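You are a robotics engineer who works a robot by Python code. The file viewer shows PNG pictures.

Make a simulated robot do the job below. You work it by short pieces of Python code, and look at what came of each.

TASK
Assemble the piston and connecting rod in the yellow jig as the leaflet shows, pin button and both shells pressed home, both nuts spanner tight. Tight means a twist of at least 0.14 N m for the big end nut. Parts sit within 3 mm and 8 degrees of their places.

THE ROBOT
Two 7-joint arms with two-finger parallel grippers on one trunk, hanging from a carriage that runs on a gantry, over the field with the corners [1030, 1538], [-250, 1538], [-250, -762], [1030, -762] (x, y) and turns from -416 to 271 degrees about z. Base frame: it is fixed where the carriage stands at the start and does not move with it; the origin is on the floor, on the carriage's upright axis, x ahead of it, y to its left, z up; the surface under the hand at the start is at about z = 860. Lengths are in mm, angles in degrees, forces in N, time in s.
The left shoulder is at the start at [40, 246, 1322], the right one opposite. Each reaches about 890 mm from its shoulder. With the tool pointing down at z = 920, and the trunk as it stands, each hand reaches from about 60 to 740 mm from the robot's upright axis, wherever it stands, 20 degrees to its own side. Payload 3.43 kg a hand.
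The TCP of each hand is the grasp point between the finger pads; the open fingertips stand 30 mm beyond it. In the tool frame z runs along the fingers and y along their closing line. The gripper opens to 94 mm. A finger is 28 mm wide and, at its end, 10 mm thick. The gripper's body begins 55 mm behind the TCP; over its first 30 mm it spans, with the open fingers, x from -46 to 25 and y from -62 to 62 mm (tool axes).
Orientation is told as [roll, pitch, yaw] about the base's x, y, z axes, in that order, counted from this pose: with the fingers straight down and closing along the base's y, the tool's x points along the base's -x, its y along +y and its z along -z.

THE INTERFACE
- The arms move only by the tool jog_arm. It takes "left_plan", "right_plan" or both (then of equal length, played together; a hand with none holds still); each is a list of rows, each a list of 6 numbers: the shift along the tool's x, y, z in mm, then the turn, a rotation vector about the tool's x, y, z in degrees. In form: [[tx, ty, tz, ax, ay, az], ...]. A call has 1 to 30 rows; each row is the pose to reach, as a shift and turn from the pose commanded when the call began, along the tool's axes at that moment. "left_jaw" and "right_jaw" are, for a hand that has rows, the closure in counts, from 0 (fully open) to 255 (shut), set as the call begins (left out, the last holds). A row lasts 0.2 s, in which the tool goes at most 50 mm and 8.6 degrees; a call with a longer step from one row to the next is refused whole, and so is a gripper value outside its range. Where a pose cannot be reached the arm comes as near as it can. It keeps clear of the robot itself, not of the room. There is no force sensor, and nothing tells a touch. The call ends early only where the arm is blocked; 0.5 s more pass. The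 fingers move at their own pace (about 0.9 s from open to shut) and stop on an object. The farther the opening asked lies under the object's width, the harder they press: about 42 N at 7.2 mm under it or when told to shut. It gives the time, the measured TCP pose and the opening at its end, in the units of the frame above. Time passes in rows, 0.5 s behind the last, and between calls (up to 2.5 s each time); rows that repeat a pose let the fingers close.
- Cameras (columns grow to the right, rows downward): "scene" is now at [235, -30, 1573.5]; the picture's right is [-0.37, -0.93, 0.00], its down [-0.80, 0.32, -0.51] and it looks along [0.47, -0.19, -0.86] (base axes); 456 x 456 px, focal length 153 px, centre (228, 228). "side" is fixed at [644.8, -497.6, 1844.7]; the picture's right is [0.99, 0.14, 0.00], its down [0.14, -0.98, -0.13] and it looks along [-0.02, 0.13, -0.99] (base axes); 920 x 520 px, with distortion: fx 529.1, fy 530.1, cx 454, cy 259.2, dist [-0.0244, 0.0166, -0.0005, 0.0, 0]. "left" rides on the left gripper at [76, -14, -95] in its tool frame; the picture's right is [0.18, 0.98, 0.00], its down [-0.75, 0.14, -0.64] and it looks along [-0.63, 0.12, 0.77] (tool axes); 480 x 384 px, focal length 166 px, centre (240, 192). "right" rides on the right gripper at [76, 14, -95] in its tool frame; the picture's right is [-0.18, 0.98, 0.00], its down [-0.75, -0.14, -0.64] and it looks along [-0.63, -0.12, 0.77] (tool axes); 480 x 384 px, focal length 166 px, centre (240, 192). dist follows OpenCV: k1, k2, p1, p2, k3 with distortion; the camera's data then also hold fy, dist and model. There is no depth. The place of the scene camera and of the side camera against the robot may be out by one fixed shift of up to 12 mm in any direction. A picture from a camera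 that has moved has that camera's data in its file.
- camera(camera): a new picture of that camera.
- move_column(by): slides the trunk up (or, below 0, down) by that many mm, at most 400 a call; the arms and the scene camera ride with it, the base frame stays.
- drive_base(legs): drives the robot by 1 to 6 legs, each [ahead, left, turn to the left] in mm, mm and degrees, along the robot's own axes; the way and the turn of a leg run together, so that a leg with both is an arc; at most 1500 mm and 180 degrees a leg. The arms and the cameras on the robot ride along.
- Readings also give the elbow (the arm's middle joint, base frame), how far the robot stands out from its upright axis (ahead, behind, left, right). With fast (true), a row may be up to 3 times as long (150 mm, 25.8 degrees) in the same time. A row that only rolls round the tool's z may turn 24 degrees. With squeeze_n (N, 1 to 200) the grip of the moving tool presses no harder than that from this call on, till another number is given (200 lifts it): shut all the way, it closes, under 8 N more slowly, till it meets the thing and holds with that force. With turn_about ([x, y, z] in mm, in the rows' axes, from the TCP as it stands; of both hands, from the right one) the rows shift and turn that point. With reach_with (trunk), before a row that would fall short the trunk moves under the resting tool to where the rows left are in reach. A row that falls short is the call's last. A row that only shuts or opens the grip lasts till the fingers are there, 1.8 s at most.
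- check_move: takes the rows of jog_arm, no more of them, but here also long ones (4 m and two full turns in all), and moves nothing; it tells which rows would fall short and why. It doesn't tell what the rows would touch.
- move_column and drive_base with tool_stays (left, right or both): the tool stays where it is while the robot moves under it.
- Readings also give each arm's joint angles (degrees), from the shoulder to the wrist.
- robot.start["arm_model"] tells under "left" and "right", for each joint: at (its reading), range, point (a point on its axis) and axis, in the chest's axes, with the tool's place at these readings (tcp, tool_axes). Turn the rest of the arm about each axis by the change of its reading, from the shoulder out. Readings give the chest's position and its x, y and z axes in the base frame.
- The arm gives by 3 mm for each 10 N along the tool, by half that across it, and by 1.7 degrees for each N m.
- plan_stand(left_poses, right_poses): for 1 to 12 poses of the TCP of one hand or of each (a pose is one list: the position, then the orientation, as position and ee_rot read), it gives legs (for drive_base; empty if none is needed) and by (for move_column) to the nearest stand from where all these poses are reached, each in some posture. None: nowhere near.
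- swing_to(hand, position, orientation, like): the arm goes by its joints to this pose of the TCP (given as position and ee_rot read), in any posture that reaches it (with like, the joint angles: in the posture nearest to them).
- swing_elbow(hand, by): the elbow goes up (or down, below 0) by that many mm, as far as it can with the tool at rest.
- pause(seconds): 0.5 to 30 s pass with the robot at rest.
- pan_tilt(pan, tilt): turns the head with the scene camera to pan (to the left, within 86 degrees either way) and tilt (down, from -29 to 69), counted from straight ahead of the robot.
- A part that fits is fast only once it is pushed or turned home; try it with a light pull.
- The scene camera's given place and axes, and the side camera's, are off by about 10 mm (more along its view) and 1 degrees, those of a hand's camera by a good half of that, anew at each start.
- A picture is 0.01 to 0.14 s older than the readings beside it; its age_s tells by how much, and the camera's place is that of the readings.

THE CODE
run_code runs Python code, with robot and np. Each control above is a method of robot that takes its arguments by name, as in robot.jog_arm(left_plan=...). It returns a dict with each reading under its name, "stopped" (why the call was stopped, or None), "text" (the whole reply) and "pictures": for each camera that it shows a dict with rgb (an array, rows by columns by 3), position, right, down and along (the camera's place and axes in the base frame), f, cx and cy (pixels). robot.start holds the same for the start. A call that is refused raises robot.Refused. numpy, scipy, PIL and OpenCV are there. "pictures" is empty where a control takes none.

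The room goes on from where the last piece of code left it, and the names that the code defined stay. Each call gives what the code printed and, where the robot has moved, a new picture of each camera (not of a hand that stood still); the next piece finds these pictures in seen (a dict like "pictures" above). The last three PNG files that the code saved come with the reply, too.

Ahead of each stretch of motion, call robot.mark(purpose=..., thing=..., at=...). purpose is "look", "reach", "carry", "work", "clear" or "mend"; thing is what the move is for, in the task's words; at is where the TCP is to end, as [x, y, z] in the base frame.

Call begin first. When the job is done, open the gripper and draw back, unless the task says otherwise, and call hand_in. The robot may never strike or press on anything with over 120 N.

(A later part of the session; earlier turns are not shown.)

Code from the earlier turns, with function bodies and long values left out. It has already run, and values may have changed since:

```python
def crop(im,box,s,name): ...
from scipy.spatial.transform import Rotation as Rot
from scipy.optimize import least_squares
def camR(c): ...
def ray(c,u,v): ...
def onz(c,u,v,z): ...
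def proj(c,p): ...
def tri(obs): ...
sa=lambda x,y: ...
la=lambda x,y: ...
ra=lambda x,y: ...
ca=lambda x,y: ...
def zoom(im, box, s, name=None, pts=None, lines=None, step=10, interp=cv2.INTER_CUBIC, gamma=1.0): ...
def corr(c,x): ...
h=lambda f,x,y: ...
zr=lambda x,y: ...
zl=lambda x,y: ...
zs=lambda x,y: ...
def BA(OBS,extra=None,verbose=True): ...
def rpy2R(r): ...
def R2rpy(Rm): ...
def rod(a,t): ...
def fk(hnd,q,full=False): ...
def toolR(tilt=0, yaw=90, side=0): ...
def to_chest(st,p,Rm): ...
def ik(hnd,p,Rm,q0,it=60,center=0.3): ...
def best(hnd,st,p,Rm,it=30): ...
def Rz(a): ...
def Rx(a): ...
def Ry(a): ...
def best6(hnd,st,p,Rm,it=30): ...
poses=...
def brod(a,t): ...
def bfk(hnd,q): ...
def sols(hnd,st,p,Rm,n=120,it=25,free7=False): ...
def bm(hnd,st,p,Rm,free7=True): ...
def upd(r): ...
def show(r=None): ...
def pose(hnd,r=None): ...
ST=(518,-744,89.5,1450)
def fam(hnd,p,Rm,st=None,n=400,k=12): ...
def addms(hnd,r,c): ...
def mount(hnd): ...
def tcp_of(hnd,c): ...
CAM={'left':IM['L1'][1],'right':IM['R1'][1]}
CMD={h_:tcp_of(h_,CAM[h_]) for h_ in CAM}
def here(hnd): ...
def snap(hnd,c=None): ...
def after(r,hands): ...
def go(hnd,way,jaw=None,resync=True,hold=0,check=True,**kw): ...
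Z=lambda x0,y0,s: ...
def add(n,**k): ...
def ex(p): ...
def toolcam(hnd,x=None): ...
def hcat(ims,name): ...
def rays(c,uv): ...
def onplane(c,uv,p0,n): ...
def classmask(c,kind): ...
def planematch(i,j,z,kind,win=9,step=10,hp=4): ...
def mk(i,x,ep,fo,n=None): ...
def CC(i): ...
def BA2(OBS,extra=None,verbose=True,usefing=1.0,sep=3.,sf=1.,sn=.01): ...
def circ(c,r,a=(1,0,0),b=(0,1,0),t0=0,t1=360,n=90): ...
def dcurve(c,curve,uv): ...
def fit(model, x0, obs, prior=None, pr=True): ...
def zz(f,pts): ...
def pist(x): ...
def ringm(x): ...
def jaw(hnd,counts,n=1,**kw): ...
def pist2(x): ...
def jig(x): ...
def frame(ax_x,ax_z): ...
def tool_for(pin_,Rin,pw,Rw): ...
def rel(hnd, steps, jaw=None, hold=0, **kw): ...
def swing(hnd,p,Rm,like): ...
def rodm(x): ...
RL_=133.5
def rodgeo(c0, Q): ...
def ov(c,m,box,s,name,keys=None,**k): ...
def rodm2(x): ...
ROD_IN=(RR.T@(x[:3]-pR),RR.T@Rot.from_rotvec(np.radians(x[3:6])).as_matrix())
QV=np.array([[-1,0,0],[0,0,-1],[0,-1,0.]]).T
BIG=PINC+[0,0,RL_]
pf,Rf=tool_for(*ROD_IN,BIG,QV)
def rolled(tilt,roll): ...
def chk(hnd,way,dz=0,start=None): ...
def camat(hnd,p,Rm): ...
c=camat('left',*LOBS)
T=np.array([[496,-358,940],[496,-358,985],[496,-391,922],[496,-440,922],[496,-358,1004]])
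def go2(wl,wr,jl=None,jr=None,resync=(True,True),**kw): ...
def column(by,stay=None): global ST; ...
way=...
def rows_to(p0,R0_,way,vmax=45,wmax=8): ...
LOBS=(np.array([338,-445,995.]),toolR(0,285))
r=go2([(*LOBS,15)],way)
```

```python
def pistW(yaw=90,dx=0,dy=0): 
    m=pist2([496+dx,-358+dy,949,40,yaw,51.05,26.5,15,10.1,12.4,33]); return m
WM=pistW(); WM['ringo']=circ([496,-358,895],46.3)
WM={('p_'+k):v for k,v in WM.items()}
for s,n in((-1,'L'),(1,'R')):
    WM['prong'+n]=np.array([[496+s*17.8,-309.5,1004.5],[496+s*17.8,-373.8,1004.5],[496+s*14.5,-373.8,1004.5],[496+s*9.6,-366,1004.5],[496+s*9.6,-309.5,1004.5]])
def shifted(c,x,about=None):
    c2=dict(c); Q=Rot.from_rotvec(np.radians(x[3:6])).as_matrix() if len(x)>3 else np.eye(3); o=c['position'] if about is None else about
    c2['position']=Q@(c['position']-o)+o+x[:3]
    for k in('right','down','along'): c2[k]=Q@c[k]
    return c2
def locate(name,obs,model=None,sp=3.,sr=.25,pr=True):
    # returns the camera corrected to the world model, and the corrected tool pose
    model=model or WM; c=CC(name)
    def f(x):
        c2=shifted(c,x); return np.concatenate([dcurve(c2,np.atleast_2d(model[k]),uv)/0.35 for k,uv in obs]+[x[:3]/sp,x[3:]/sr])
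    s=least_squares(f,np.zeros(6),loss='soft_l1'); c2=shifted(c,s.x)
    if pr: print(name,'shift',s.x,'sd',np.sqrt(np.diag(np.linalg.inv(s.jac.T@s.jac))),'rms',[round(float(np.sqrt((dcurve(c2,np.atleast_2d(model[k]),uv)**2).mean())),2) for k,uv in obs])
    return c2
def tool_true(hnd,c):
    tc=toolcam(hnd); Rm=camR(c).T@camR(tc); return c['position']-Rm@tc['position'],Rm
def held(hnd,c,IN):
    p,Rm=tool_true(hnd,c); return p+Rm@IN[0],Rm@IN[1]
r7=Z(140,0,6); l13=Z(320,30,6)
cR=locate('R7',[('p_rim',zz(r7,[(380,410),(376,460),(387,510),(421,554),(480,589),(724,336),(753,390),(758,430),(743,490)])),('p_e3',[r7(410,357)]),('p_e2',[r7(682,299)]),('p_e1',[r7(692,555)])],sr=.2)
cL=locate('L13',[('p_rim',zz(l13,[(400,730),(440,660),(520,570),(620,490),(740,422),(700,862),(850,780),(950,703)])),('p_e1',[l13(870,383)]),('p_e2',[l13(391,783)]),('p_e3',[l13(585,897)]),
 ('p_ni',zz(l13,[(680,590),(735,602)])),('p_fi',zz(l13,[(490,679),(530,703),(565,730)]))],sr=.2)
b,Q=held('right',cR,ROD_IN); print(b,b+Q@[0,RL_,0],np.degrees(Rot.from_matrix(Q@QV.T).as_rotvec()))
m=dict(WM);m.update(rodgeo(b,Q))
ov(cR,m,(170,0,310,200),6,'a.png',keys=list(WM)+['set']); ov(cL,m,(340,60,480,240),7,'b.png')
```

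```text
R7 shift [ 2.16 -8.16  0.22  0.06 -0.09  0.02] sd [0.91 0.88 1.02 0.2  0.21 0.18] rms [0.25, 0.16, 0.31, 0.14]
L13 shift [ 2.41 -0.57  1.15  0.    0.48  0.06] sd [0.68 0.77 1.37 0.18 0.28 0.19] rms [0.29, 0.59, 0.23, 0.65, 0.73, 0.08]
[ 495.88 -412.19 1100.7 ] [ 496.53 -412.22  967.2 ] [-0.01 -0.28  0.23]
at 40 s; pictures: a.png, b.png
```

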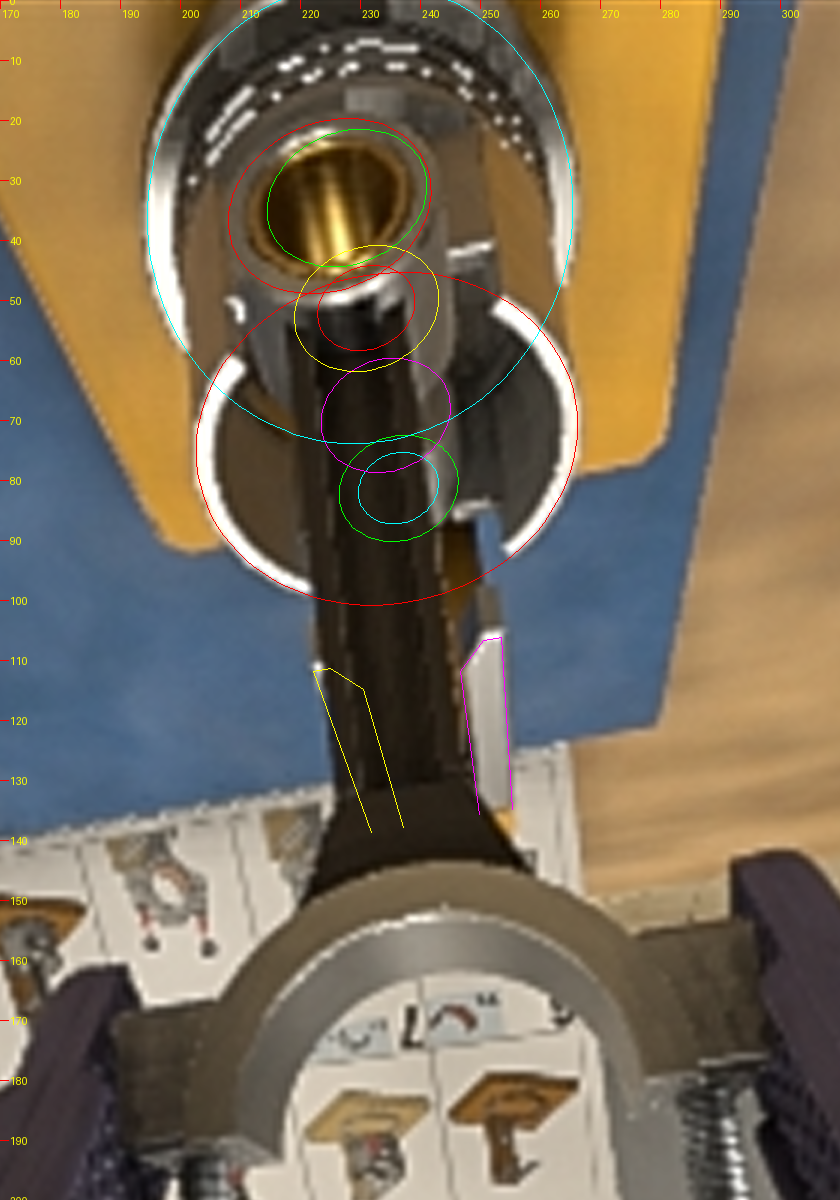

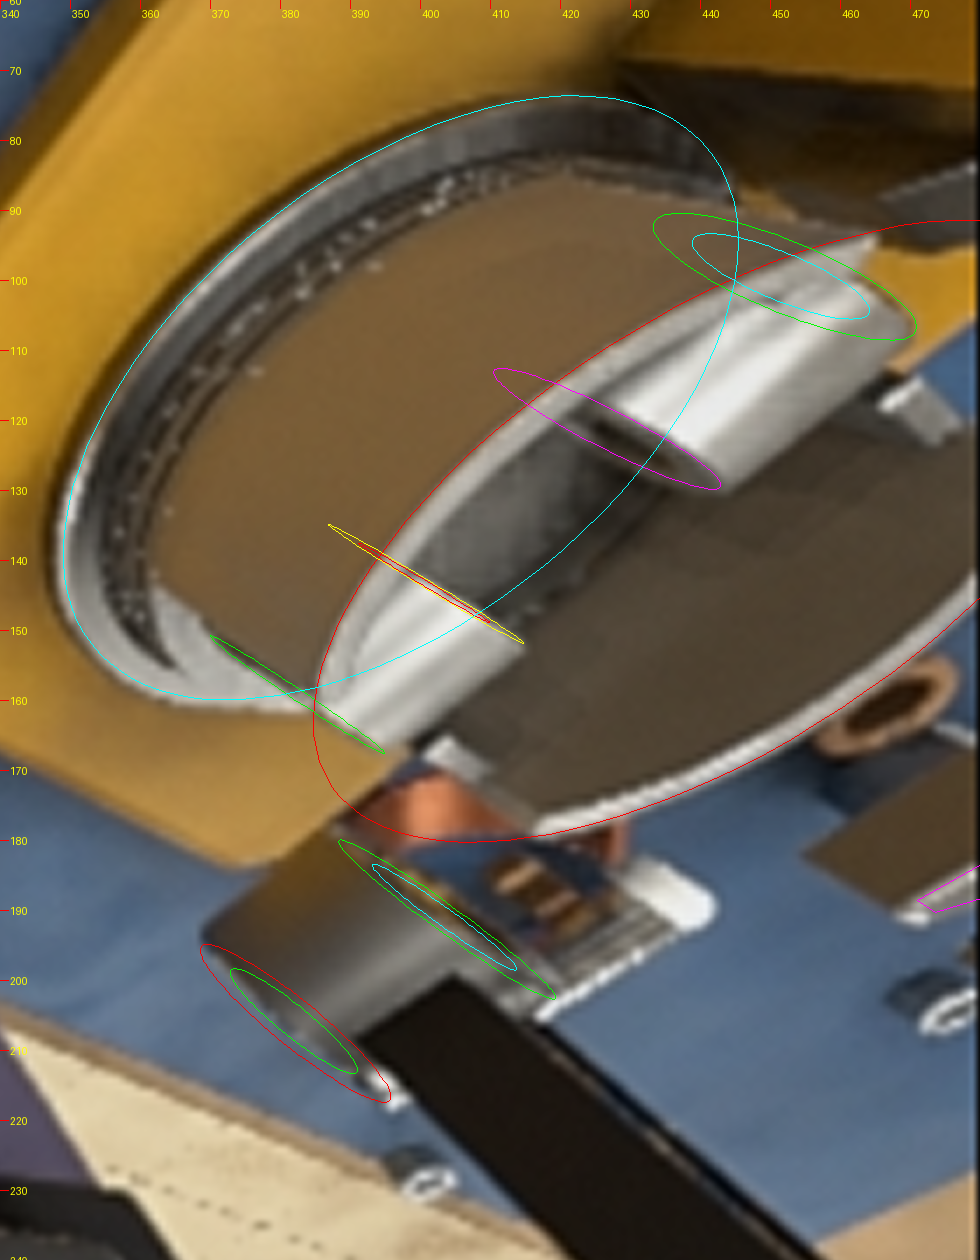

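```python
def mv_held(hnd,cur,targets,**kw):
    # cur: (p,Q) true pose of the held part now; targets: list of (p,Q,speed): applied as a relative move from the commanded pose
    p0,Q0=cur; pc,Rc=CMD[hnd]; pm,Rm=kw.pop('tool')
    way=[]
    for p,Q,v in targets:
        dQ=Q@Q0.T; way.append((pc+(np.array(p)+dQ@(pm-p0)-pm),dQ@Rc,v))
    return go(hnd,way,resync=False,**kw)
b0=b+[0,0.6,0]
r=mv_held('right',(b0,Q),[([496.1,-385,RL_+962],QV,18),([496.1,-358,RL_+958],QV,9)],tool=tool_true('right',cR))
nL=snap('left'); print(nL)
zoom(CAM['right'],(170,0,310,200),6,'a.png'); zoom(CAM['left'],(360,70,480,210),8,'b.png')
```

```text
R8 t 41.8 stop None tcp [ 494.13 -364.38 1095.76] rpy [  0.19 -39.85  89.66] err [-1.69  2.77  2.16] [-0.35  0.34 -0.08] gap 81.7 q [-9.3, -8.3, -53.0, 101.7, 69.6, -45.2, -25.3]
L14
at 42 s; pictures: scene, right, side, a.png, b.png
```

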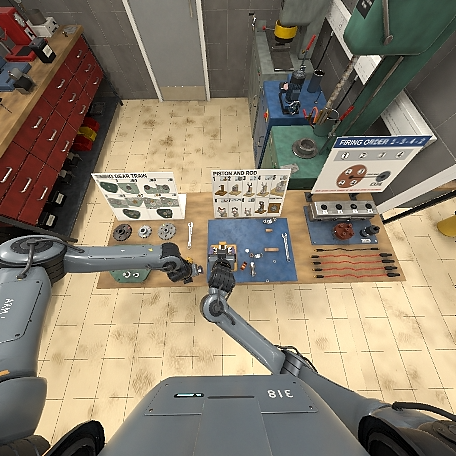

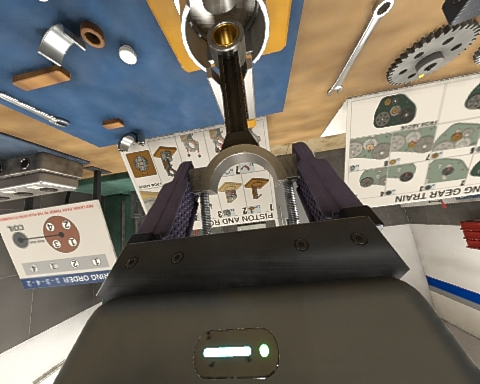

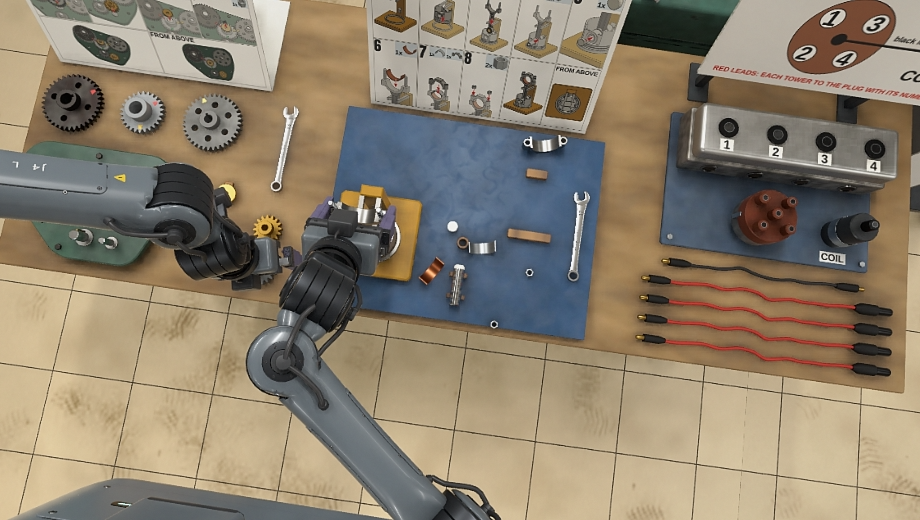

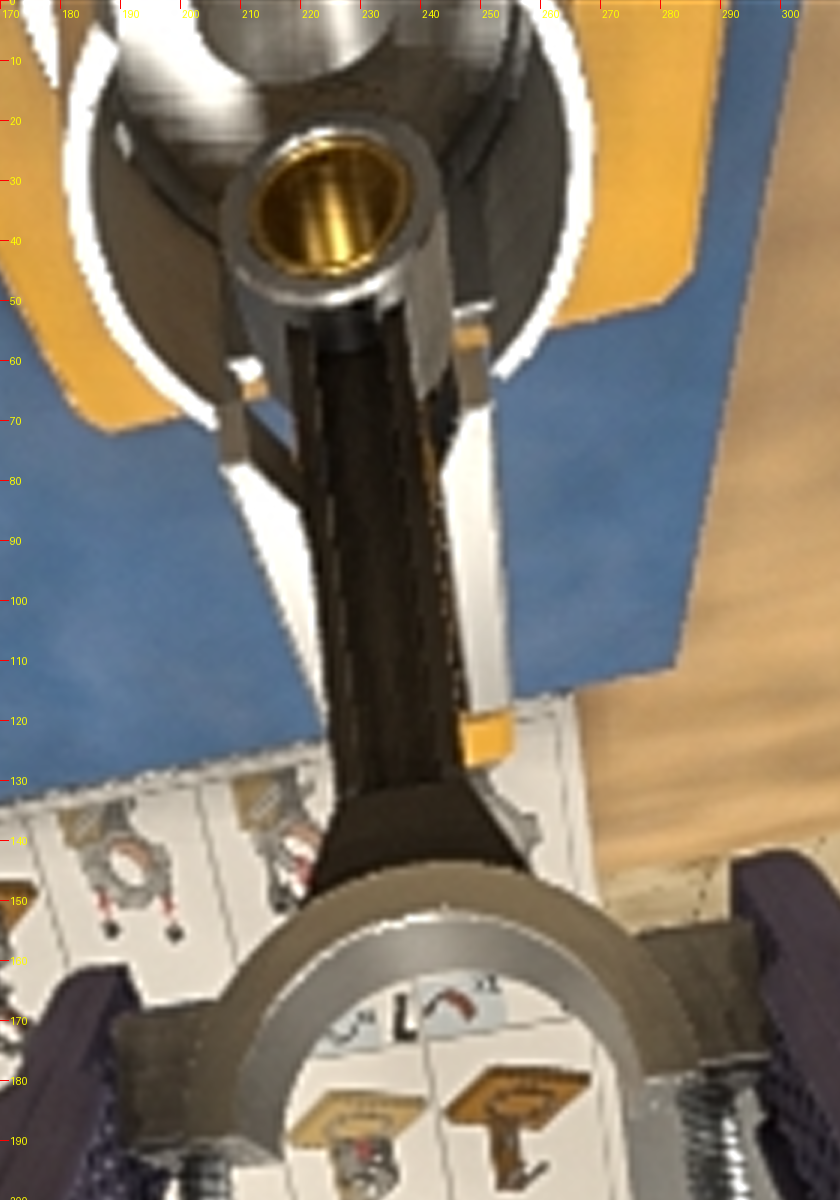

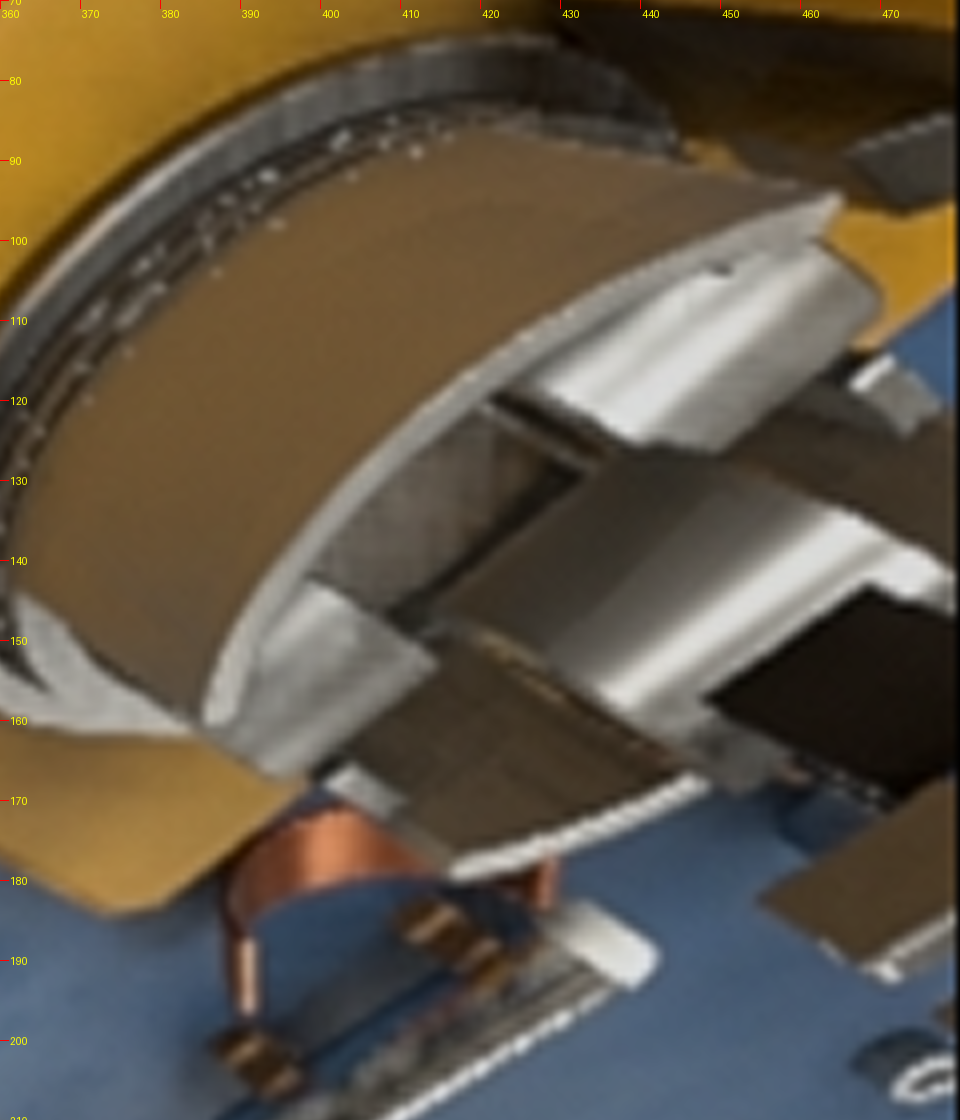

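```python
r8=Z(170,0,6); l14=Z(360,70,8)
for s,n in((-1,'L'),(1,'R')): WM['ptip'+n]=WM['prong'+n][1:2]
cR=locate('R8',[('p_rim',zz(r8,[(75,70),(63,170),(78,270),(120,350),(180,410),(575,35),(594,140),(585,245),(548,330)])),('p_e4',[r8(214,428)]),('p_e1',[r8(501,380)]),('ptipR',[r8(221,464)]),('ptipL',[r8(491,405)]),('prongR',zz(r8,[(272,590),(312,690)])),('prongL',zz(r8,[(503,560),(511,690)]))],sr=.2,sp=8)
b,Q=held('right',cR,ROD_IN); print(b,b+Q@[0,RL_,0],np.degrees(Rot.from_matrix(Q@QV.T).as_rotvec()))
def rodgeo2(c0,Q):
    m=rodgeo(c0,Q); T=lambda p:np.array(p,float)@Q.T+c0
    for s,n in((1,'t'),(-1,'b')): m['se'+n]=T(circ([0,RL_,11*s],15.8))
    return m
m=dict(WM);m.update(rodgeo2(b,Q)); cL2=dict(cL,rgb=CAM['left']['rgb'])
ov(cL2,m,(360,70,480,210),8,'b.png',keys=['set','seb','p_ni','p_fi','p_rim'])
for p in[(490,640),(560,680),(640,730)]: print(onplane(cL2,[l14(*p)],[0,0,958],[0,0,1])[0])
```

```text
R8 shift [ 3.66 -0.86  0.87 -0.84  0.06  0.16] sd [0.68 1.   0.74 0.32 0.16 0.24] rms [0.59, 3.47, 0.64, 0.38, 0.13, 0.55, 0.08]
[ 497.8  -352.93 1089.87] [ 496.24 -355.65  956.4 ] [-1.17  0.67 -0.15]
[[ 478.85 -368.24  958.  ]]
[[ 490.69 -367.68  958.  ]]
[[ 505.47 -367.32  958.  ]]
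at 42 s; pictures: b.png
```

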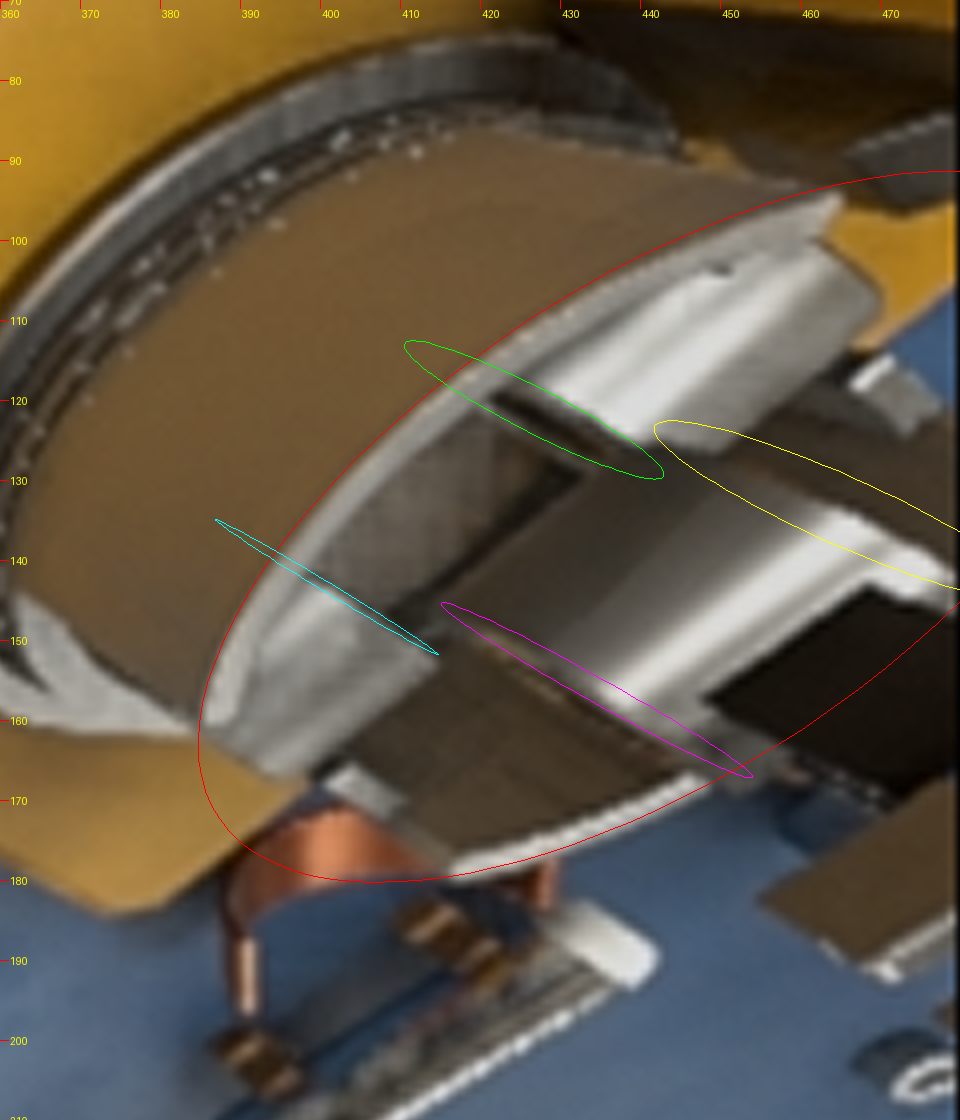

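```python
cR=locate('R8',[('p_rim',zz(r8,[(75,70),(63,170),(78,270),(120,350),(180,410),(575,35),(594,140),(585,245),(548,330)])),('p_e1',[r8(501,380)]),('ptipR',[r8(221,464)]),('ptipL',[r8(491,405)]),('prongR',zz(r8,[(272,590),(312,690)])),('prongL',zz(r8,[(503,560),(511,690)]))],sr=.2,sp=8)
b,Q=held('right',cR,ROD_IN); print(b,b+Q@[0,RL_,0],np.degrees(Rot.from_matrix(Q@QV.T).as_rotvec()))
r=rel('right',[([0,-0.8,-3],4),([0,-0.8,-20],6),([0,-0.8,-33],4.5)])
nL=snap('left'); cL2=dict(cL,rgb=CAM['left']['rgb'])
m=dict(WM);m.update(rodgeo2(BIG,QV))
zoom(CAM['right'],(160,0,310,200),6,'a.png'); ov(cL2,m,(360,70,480,210),8,'b.png',keys=['set','seb'])
```

```text
R8 shift [ 3.44 -0.26  1.23 -1.09  0.08  0.03] sd [0.58 0.86 0.71 0.27 0.16 0.18] rms [0.48, 0.7, 0.44, 0.12, 0.54, 0.15]
[ 497.87 -352.48 1089.66] [ 496.26 -355.78  956.21] [-1.42  0.69 -0.29]
R9 t 44.0 stop stopped in row 7 (right hand): the arm was blocked; the commanded pose is now the measured one tcp [ 495.36 -362.45 1087.23] rpy [  0.9  -42.4   89.26] err [-0.45  5.5  26.63] [2.21 0.86 0.01] gap 81.7 q [-10.3, -7.0, -52.9, 100.9, 65.4, -42.4, -20.6]
at 44 s; pictures: scene, right, side, a.png, b.png
```

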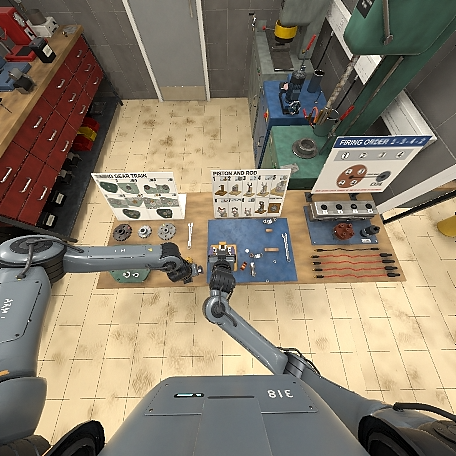

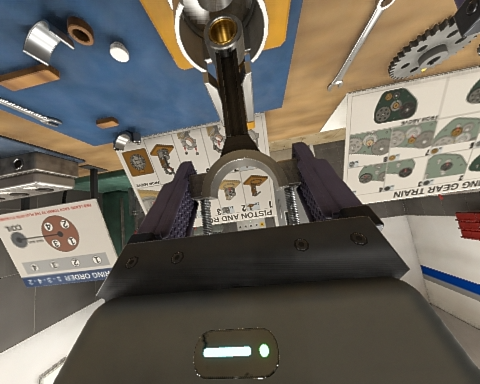

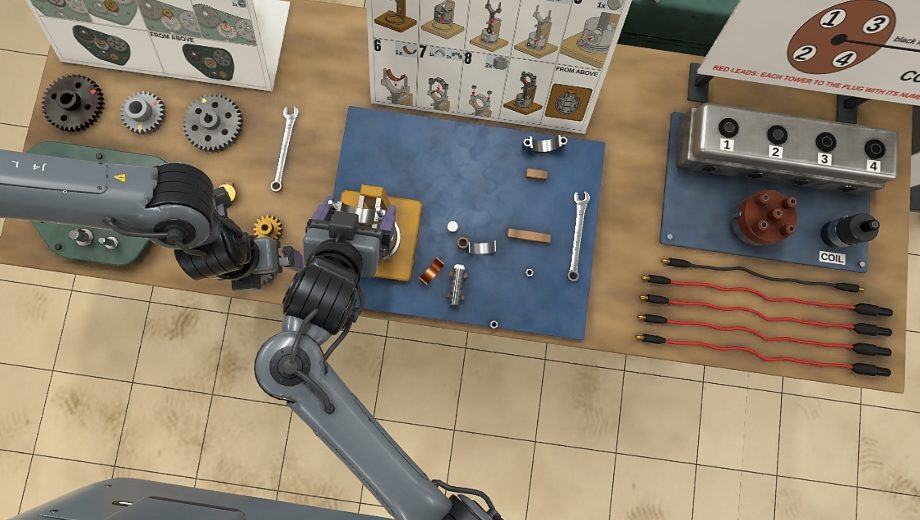

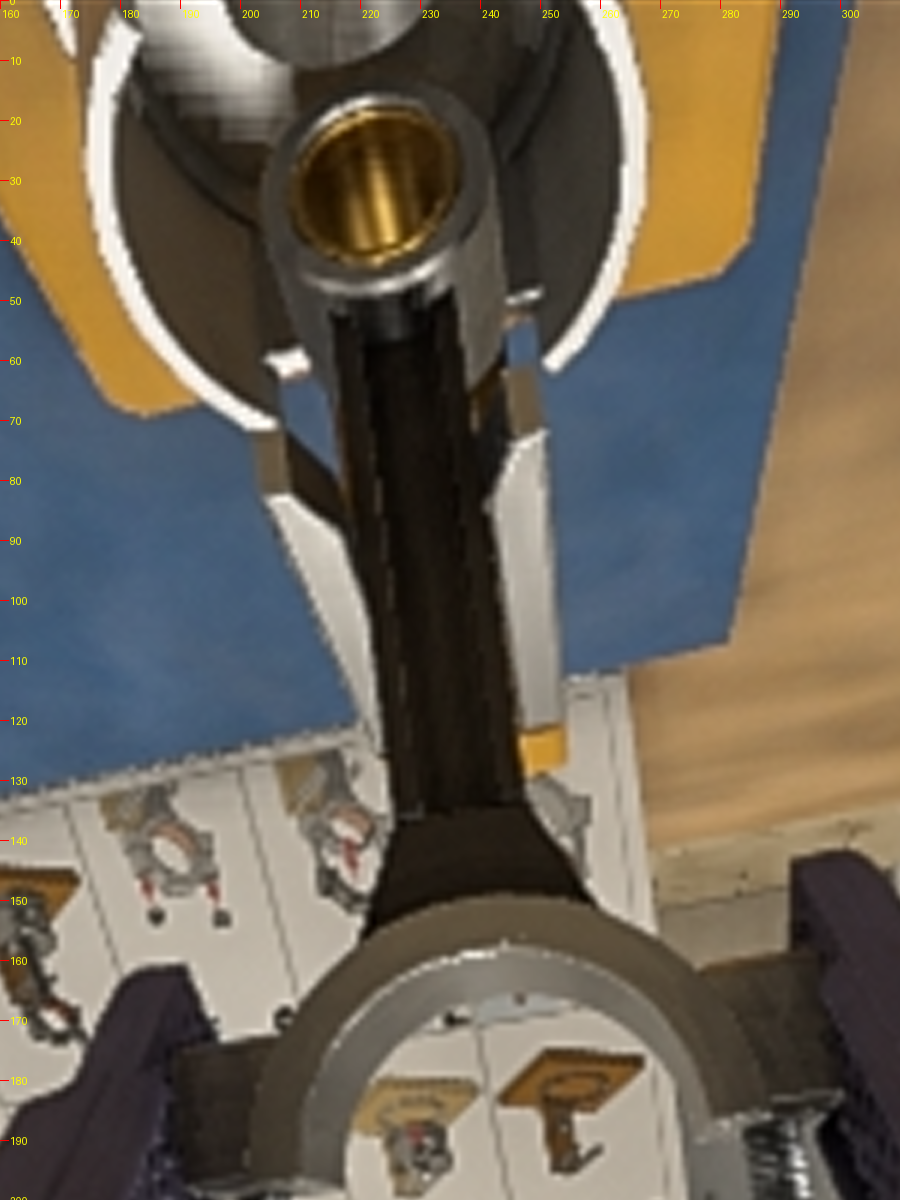

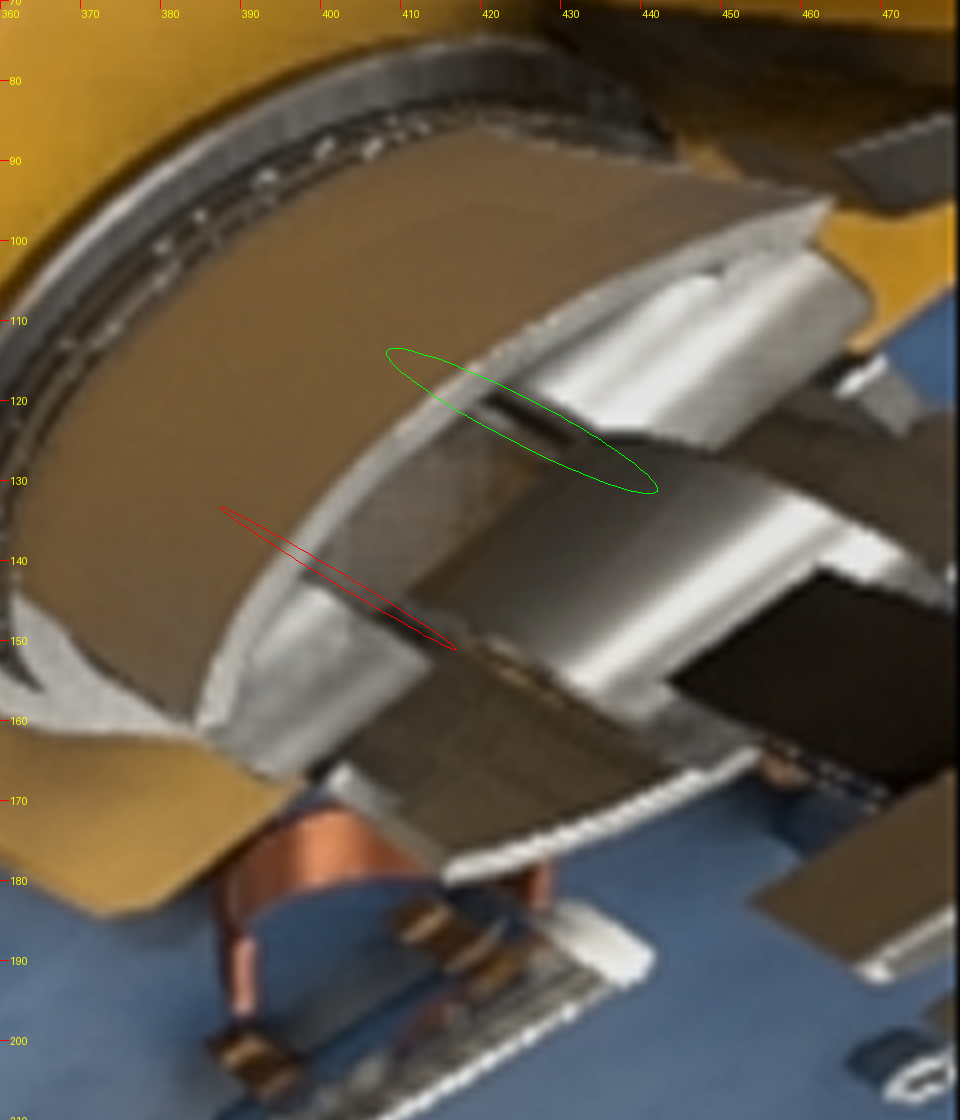

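```python
print(r['text'])
CMD['right']=here('right')
zoom(CAM['left'],(390,95,480,185),14,'a.png',gamma=.6)
zoom(CAM['right'],(170,0,280,90),12,'b.png',gamma=.6)
zoom(CAM['right'],(175,140,315,240),9,'c.png',gamma=.6)
```

```text
clock: 44.0
left_position: [339.2, -442.3, 994.4]
left_ee_rot: [0.0, 0.3, -74.7]
left_finger_gap: 93.7
left_joint angles: [66.2, 36.6, -119.7, 107.5, -51.6, -30.8, -9.0]
left_elbow: [95.1, -444.2, 1420.3]
right_position: [495.3, -363.2, 1087.8]
right_ee_rot: [0.8, -42.4, 89.3]
right_finger_gap: 81.7
right_joint angles: [-10.3, -7.0, -52.9, 100.9, 65.4, -42.4, -20.6]
right_elbow: [699.5, -741.9, 1219.7]
right joints allow a turn about the tool's z of: [10.0, -360.0]
trunk travel left (down, up): [-704.0, 77.0]
robot x, y, heading: [519.2, -743.3, 89.7]
stands out: [411.0, 94.0, 505.0, 310.0]
chest position: [519.0, -743.5, 1549.7]
chest axes: [[0.0074, 1.0, 0.0002], [-1.0, 0.0074, -0.0001], [-0.0001, -0.0002, 1.0]]
head pan, tilt: [0.0, 68.8]
stopped in row 7 (right hand): the arm was blocked; the commanded pose is now the measured one
at 44 s; pictures: a.png, b.png, c.png
```

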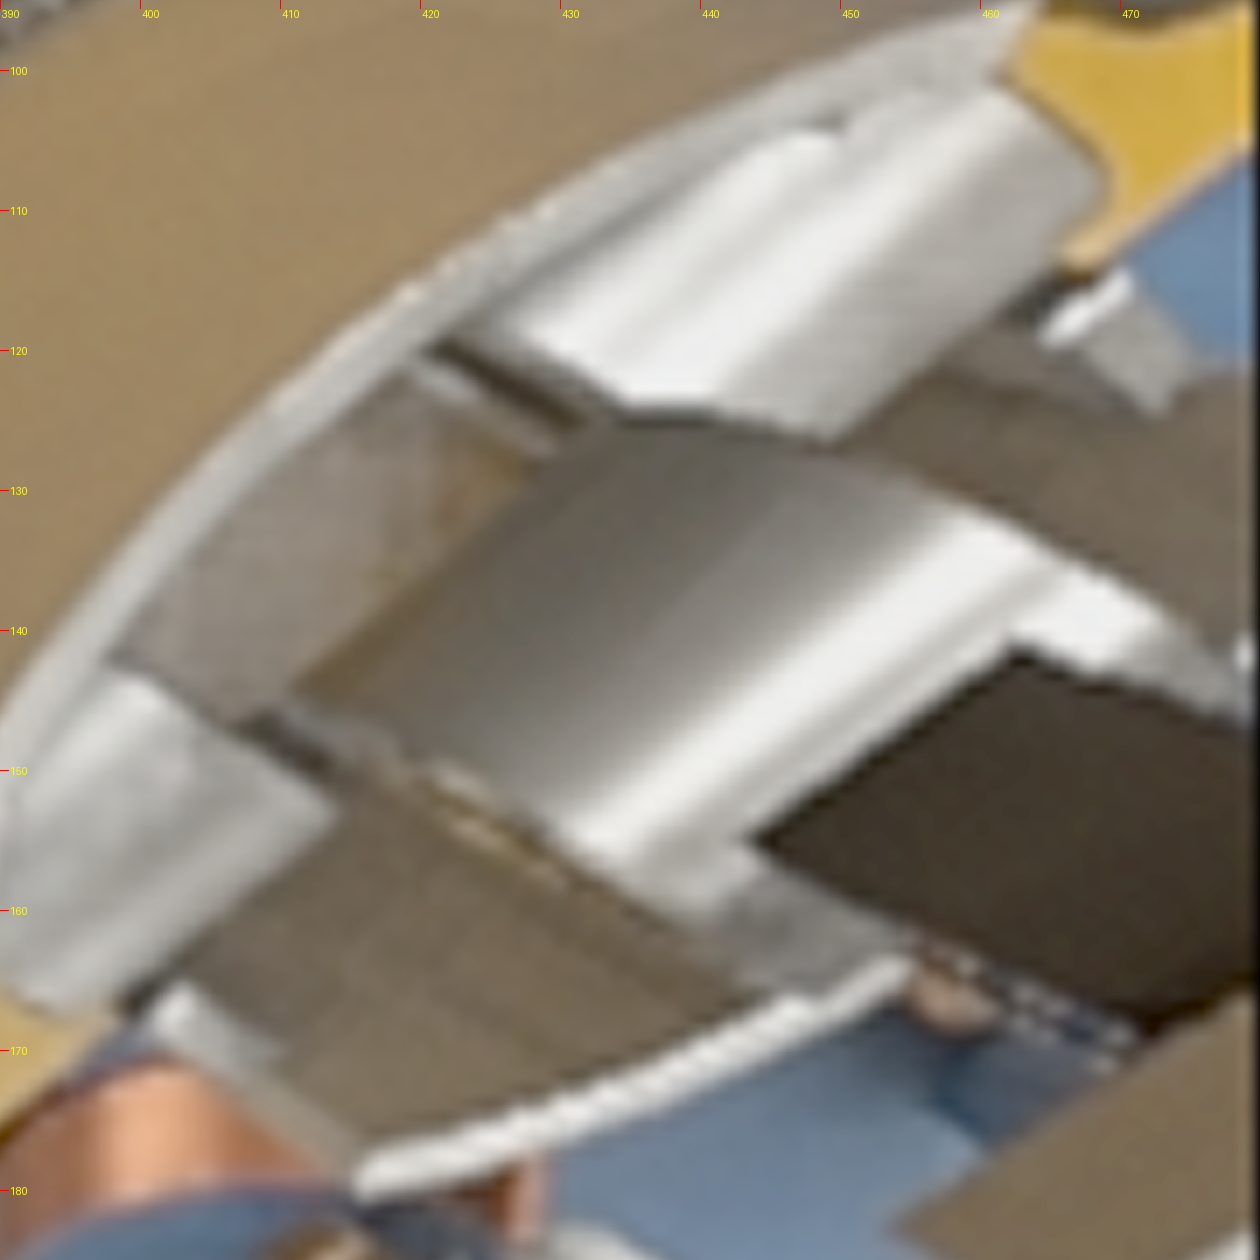

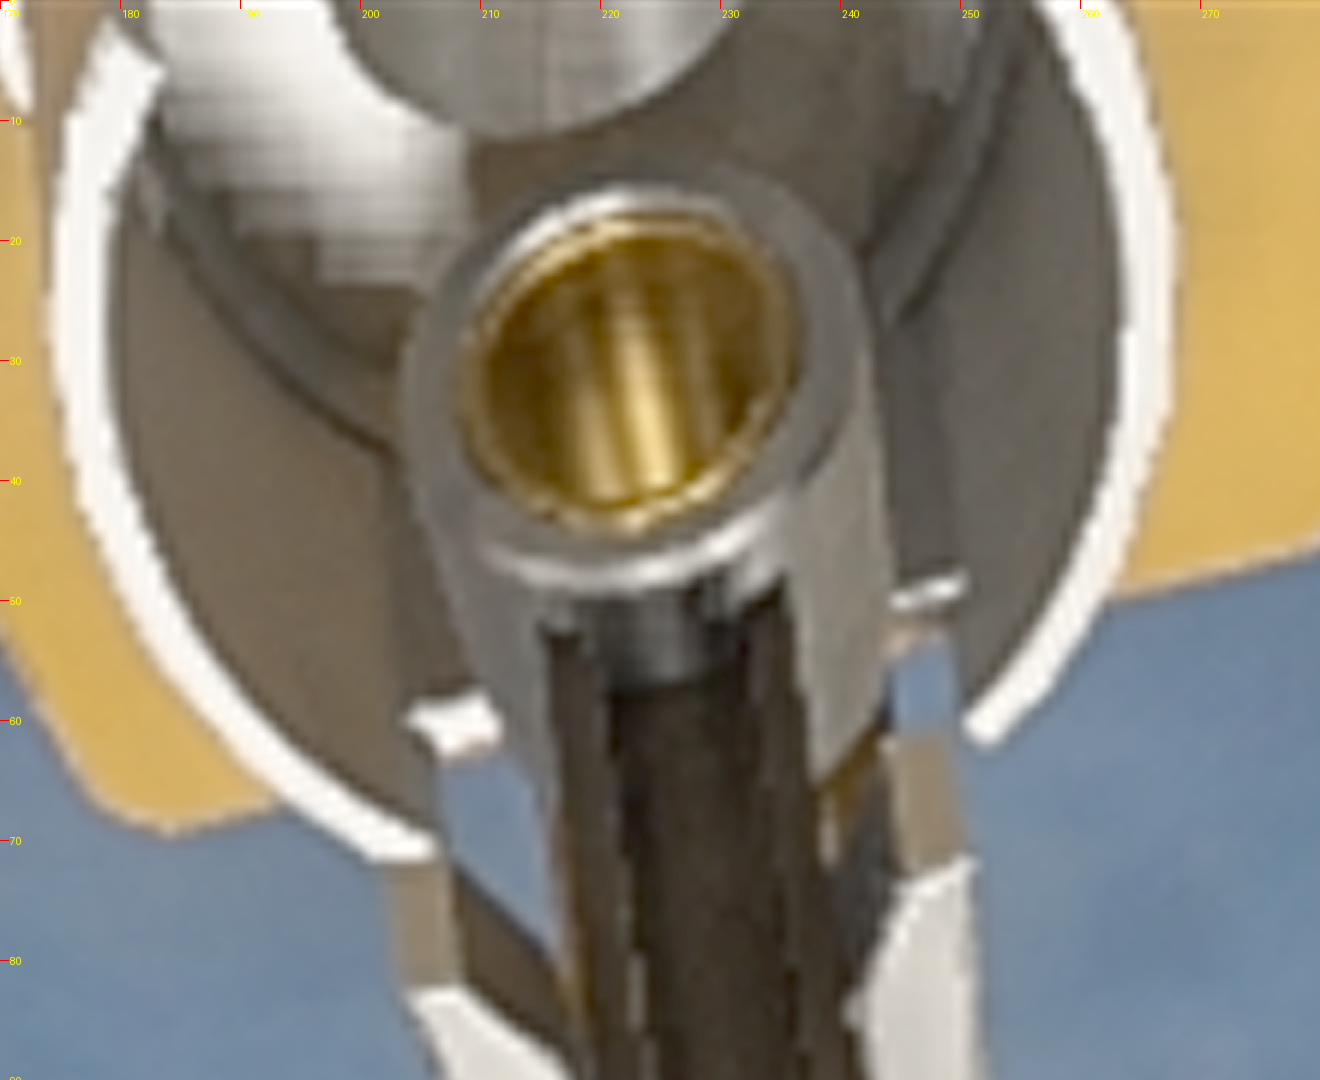

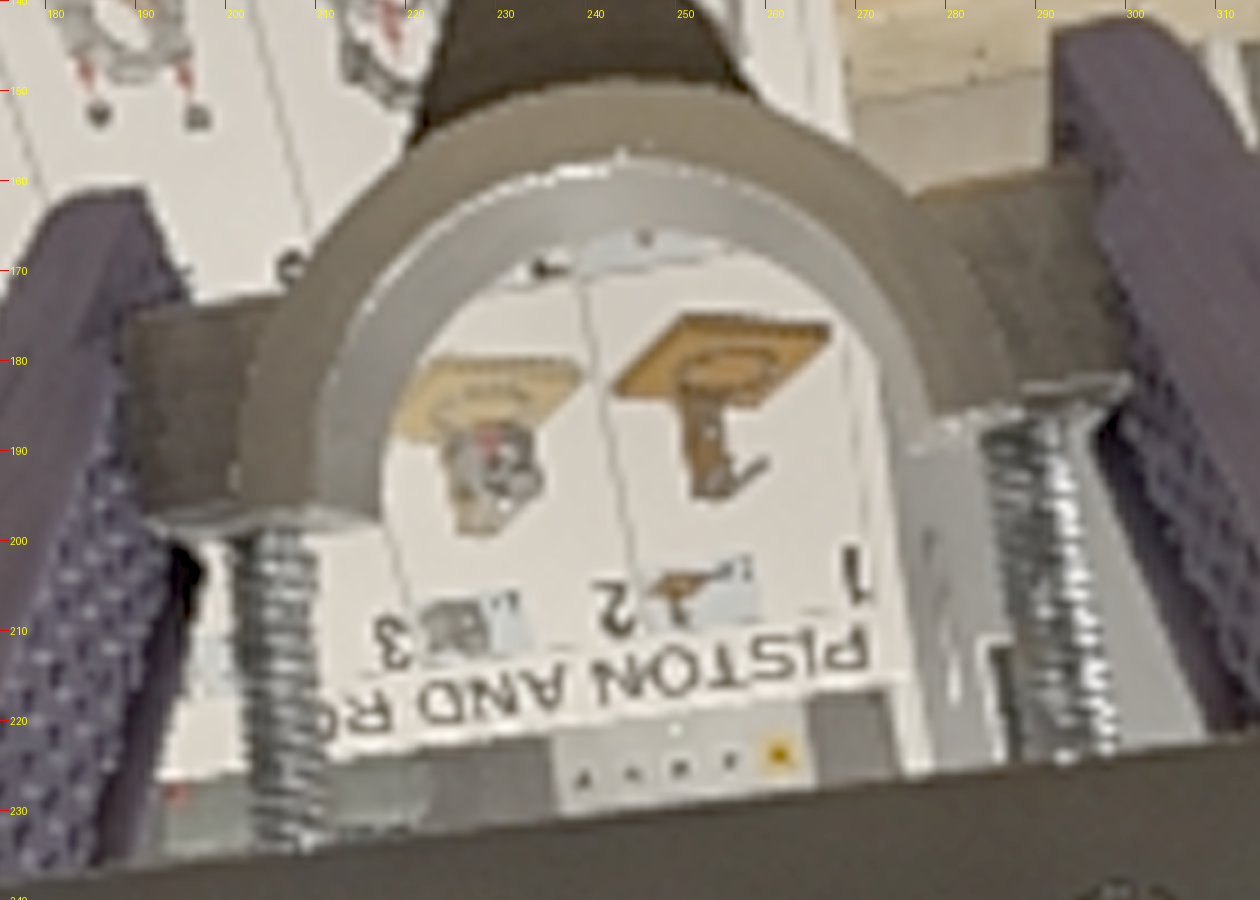

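```python
l15=Z(390,95,14); r9=Z(170,0,12); r9c=Z(175,140,9)
obL=[('seb',zz(l15,[(625,412),(700,412),(830,443),(950,500),(1060,555),(1150,605)])),('sc',[l15(492,823)]),('p_fi',zz(l15,[(130,668),(240,735),(332,803)])),('p_ni',zz(l15,[(470,325),(560,365),(615,397),(420,372),(550,450)])),
('p_rim',zz(l15,[(20,700),(150,520),(300,370),(480,235),(700,115),(900,35),(560,1143),(750,1055),(900,985)])),('p_e3',[l15(360,1198)]),('p_no',zz(l15,[(1020,90),(1085,145)])),('p_fo',zz(l15,[(20,995)])),('set',zz(l15,[(290,712),(700,958)]))]
obR=[('p_fi',zz(r9,[(345,55),(420,112),(520,135),(620,112),(710,45)])),('set',zz(r9,[(402,370),(440,260),(540,185),(680,162),(800,205),(860,290)])),('bush',zz(r9,[(458,390),(500,290),(570,232),(680,211),(770,245),(806,330),(770,440),(690,512),(600,534),(510,495)])),
('p_rim',zz(r9,[(67,150),(51,330),(78,500),(143,660),(242,773),(340,842),(1162,160),(1173,300),(1147,480),(1078,648)])),('p_e1',[r9(990,745)]),('ptipR',[r9(407,988)]),('ptipL',[r9(975,858)]),
('c1Lt',[r9c(120,314)]),('c0Lt',[r9c(140,513)]),('c1Rt',[r9c(1092,168)]),('c0Rt',[r9c(1133,378)]),('boret',zz(r9c,[(318,430),(370,300),(470,205),(640,160),(780,200),(880,300),(930,410)]))]
def jm(x):
    Q=Rot.from_rotvec(np.radians(x[3:6])).as_matrix()@QV; sc=x[:3]; ht,rs,rbu,yi,Lr,pdx,pdy,pyaw=x[6:14]; c0=sc-Q@[0,Lr,0]
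    m=dict(WM); m.update({'p_'+k:v for k,v in pist2([496+pdx,-358+pdy,949,40,90+pyaw,51.05,26.5,15.2,10.1,yi,33]).items()}); m.update(rodgeo(c0,Q)); T=lambda p:np.array(p,float)@Q.T+sc
    m['set']=T(circ([0,0,ht],rs)); m['seb']=T(circ([0,0,-ht],rs)); m['bush']=T(circ([0,0,ht],rbu)); m['sc']=T([[0,0,ht]]); return m
cl0,cr0=CC('L15'),CC('R9')
def f(x):
    m=jm(x); a,b_=shifted(cl0,x[14:20]),shifted(cr0,x[20:26])
    return np.concatenate([dcurve(a,np.atleast_2d(m[k]),uv)/.35 for k,uv in obL]+[dcurve(b_,np.atleast_2d(m[k]),uv)/.35 for k,uv in obR]+[x[14:17]/4,x[17:20]/.3,x[20:23]/8,x[23:26]/.5,(x[6:14]-[11,15.8,12,12.4,133.5,0,0,0])/[1,1,1,.5,1,.3,.3,1]])
s=least_squares(f,np.r_[496,-357,953,0,0,0,11,15.8,12,12.4,133.5,0,0,0,np.zeros(12)],loss='soft_l1'); x=s.x
print(x[:14],x[14:20],x[20:]); print(np.sqrt(np.diag(np.linalg.inv(s.jac.T@s.jac)))[:14])
cL,cR=shifted(cl0,x[14:20]),shifted(cr0,x[20:]); m=jm(x)
print([round(float(np.sqrt((dcurve(cL,np.atleast_2d(m[k]),uv)**2).mean())),2) for k,uv in obL],[round(float(np.sqrt((dcurve(cR,np.atleast_2d(m[k]),uv)**2).mean())),2) for k,uv in obR])
ov(cL,m,(380,85,480,185),12,'a.png',keys=['set','seb','p_ni','p_fi','p_rim','p_no','p_fo'],gamma=.6); XJ=x.copy()
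```

```text
[ 494.83 -356.5   953.28   -2.34    1.2    -1.69   10.24   16.25   12.18   12.47  133.96    0.09    0.45   -0.4 ] [ 0.97 -0.26  1.21  0.08  0.32  0.08] [ 2.4  -0.55  2.16 -1.38  0.46  0.13]
[0.29 0.63 0.42 0.6  0.32 0.85 0.19 0.19 0.14 0.11 0.68 0.28 0.61 0.41]
[0.31, 2.15, 0.22, 0.32, 0.31, 0.36, 0.27, 0.31, 0.05] [0.4, 0.33, 0.37, 0.38, 0.87, 0.37, 0.04, 0.84, 0.88, 0.94, 1.05, 1.19]
at 44 s; pictures: a.png
```

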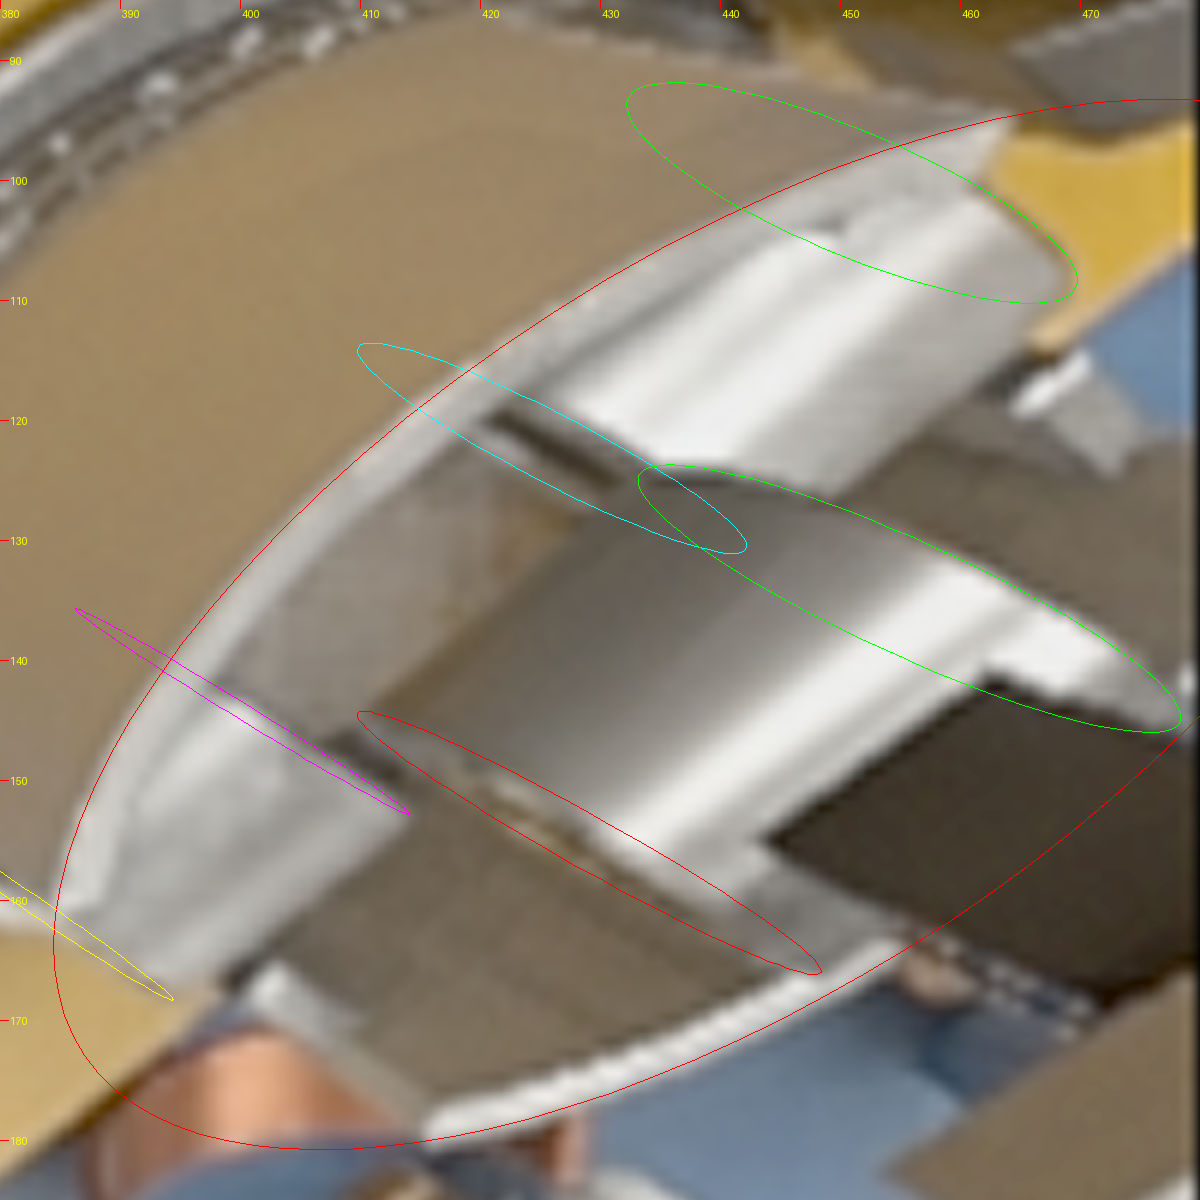

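```python
robot.mark(purpose='mend',thing='connecting rod',at=[496,-368,1060])
Qn=Rot.from_rotvec(np.radians(XJ[3:6])).as_matrix()@QV; sc=XJ[:3]
PC=np.array([496.1,-357.6,922.5]); QT=Rz(-0.4)@QV
r=mv_held('right',(sc,Qn),[(sc+[0,0,2],Qn,2),([496.1,-357.3,955],QT,1.5)],tool=tool_true('right',cR))
nL=snap('left')
zoom(CAM['left'],(390,95,480,185),14,'a.png',gamma=.6)
zoom(CAM['right'],(170,0,280,90),12,'b.png',gamma=.6)
```

```text
R10 t 45.6 stop None tcp [ 493.28 -369.17 1089.27] rpy [ -0.38 -44.79  91.3 ] err [-0.77 -0.51  0.68] [ 0.05  0.29 -0.13] gap 81.7 q [-11.2, -5.7, -54.6, 101.3, 64.9, -39.3, -19.9]
at 46 s; pictures: scene, right, side, a.png, b.png
```

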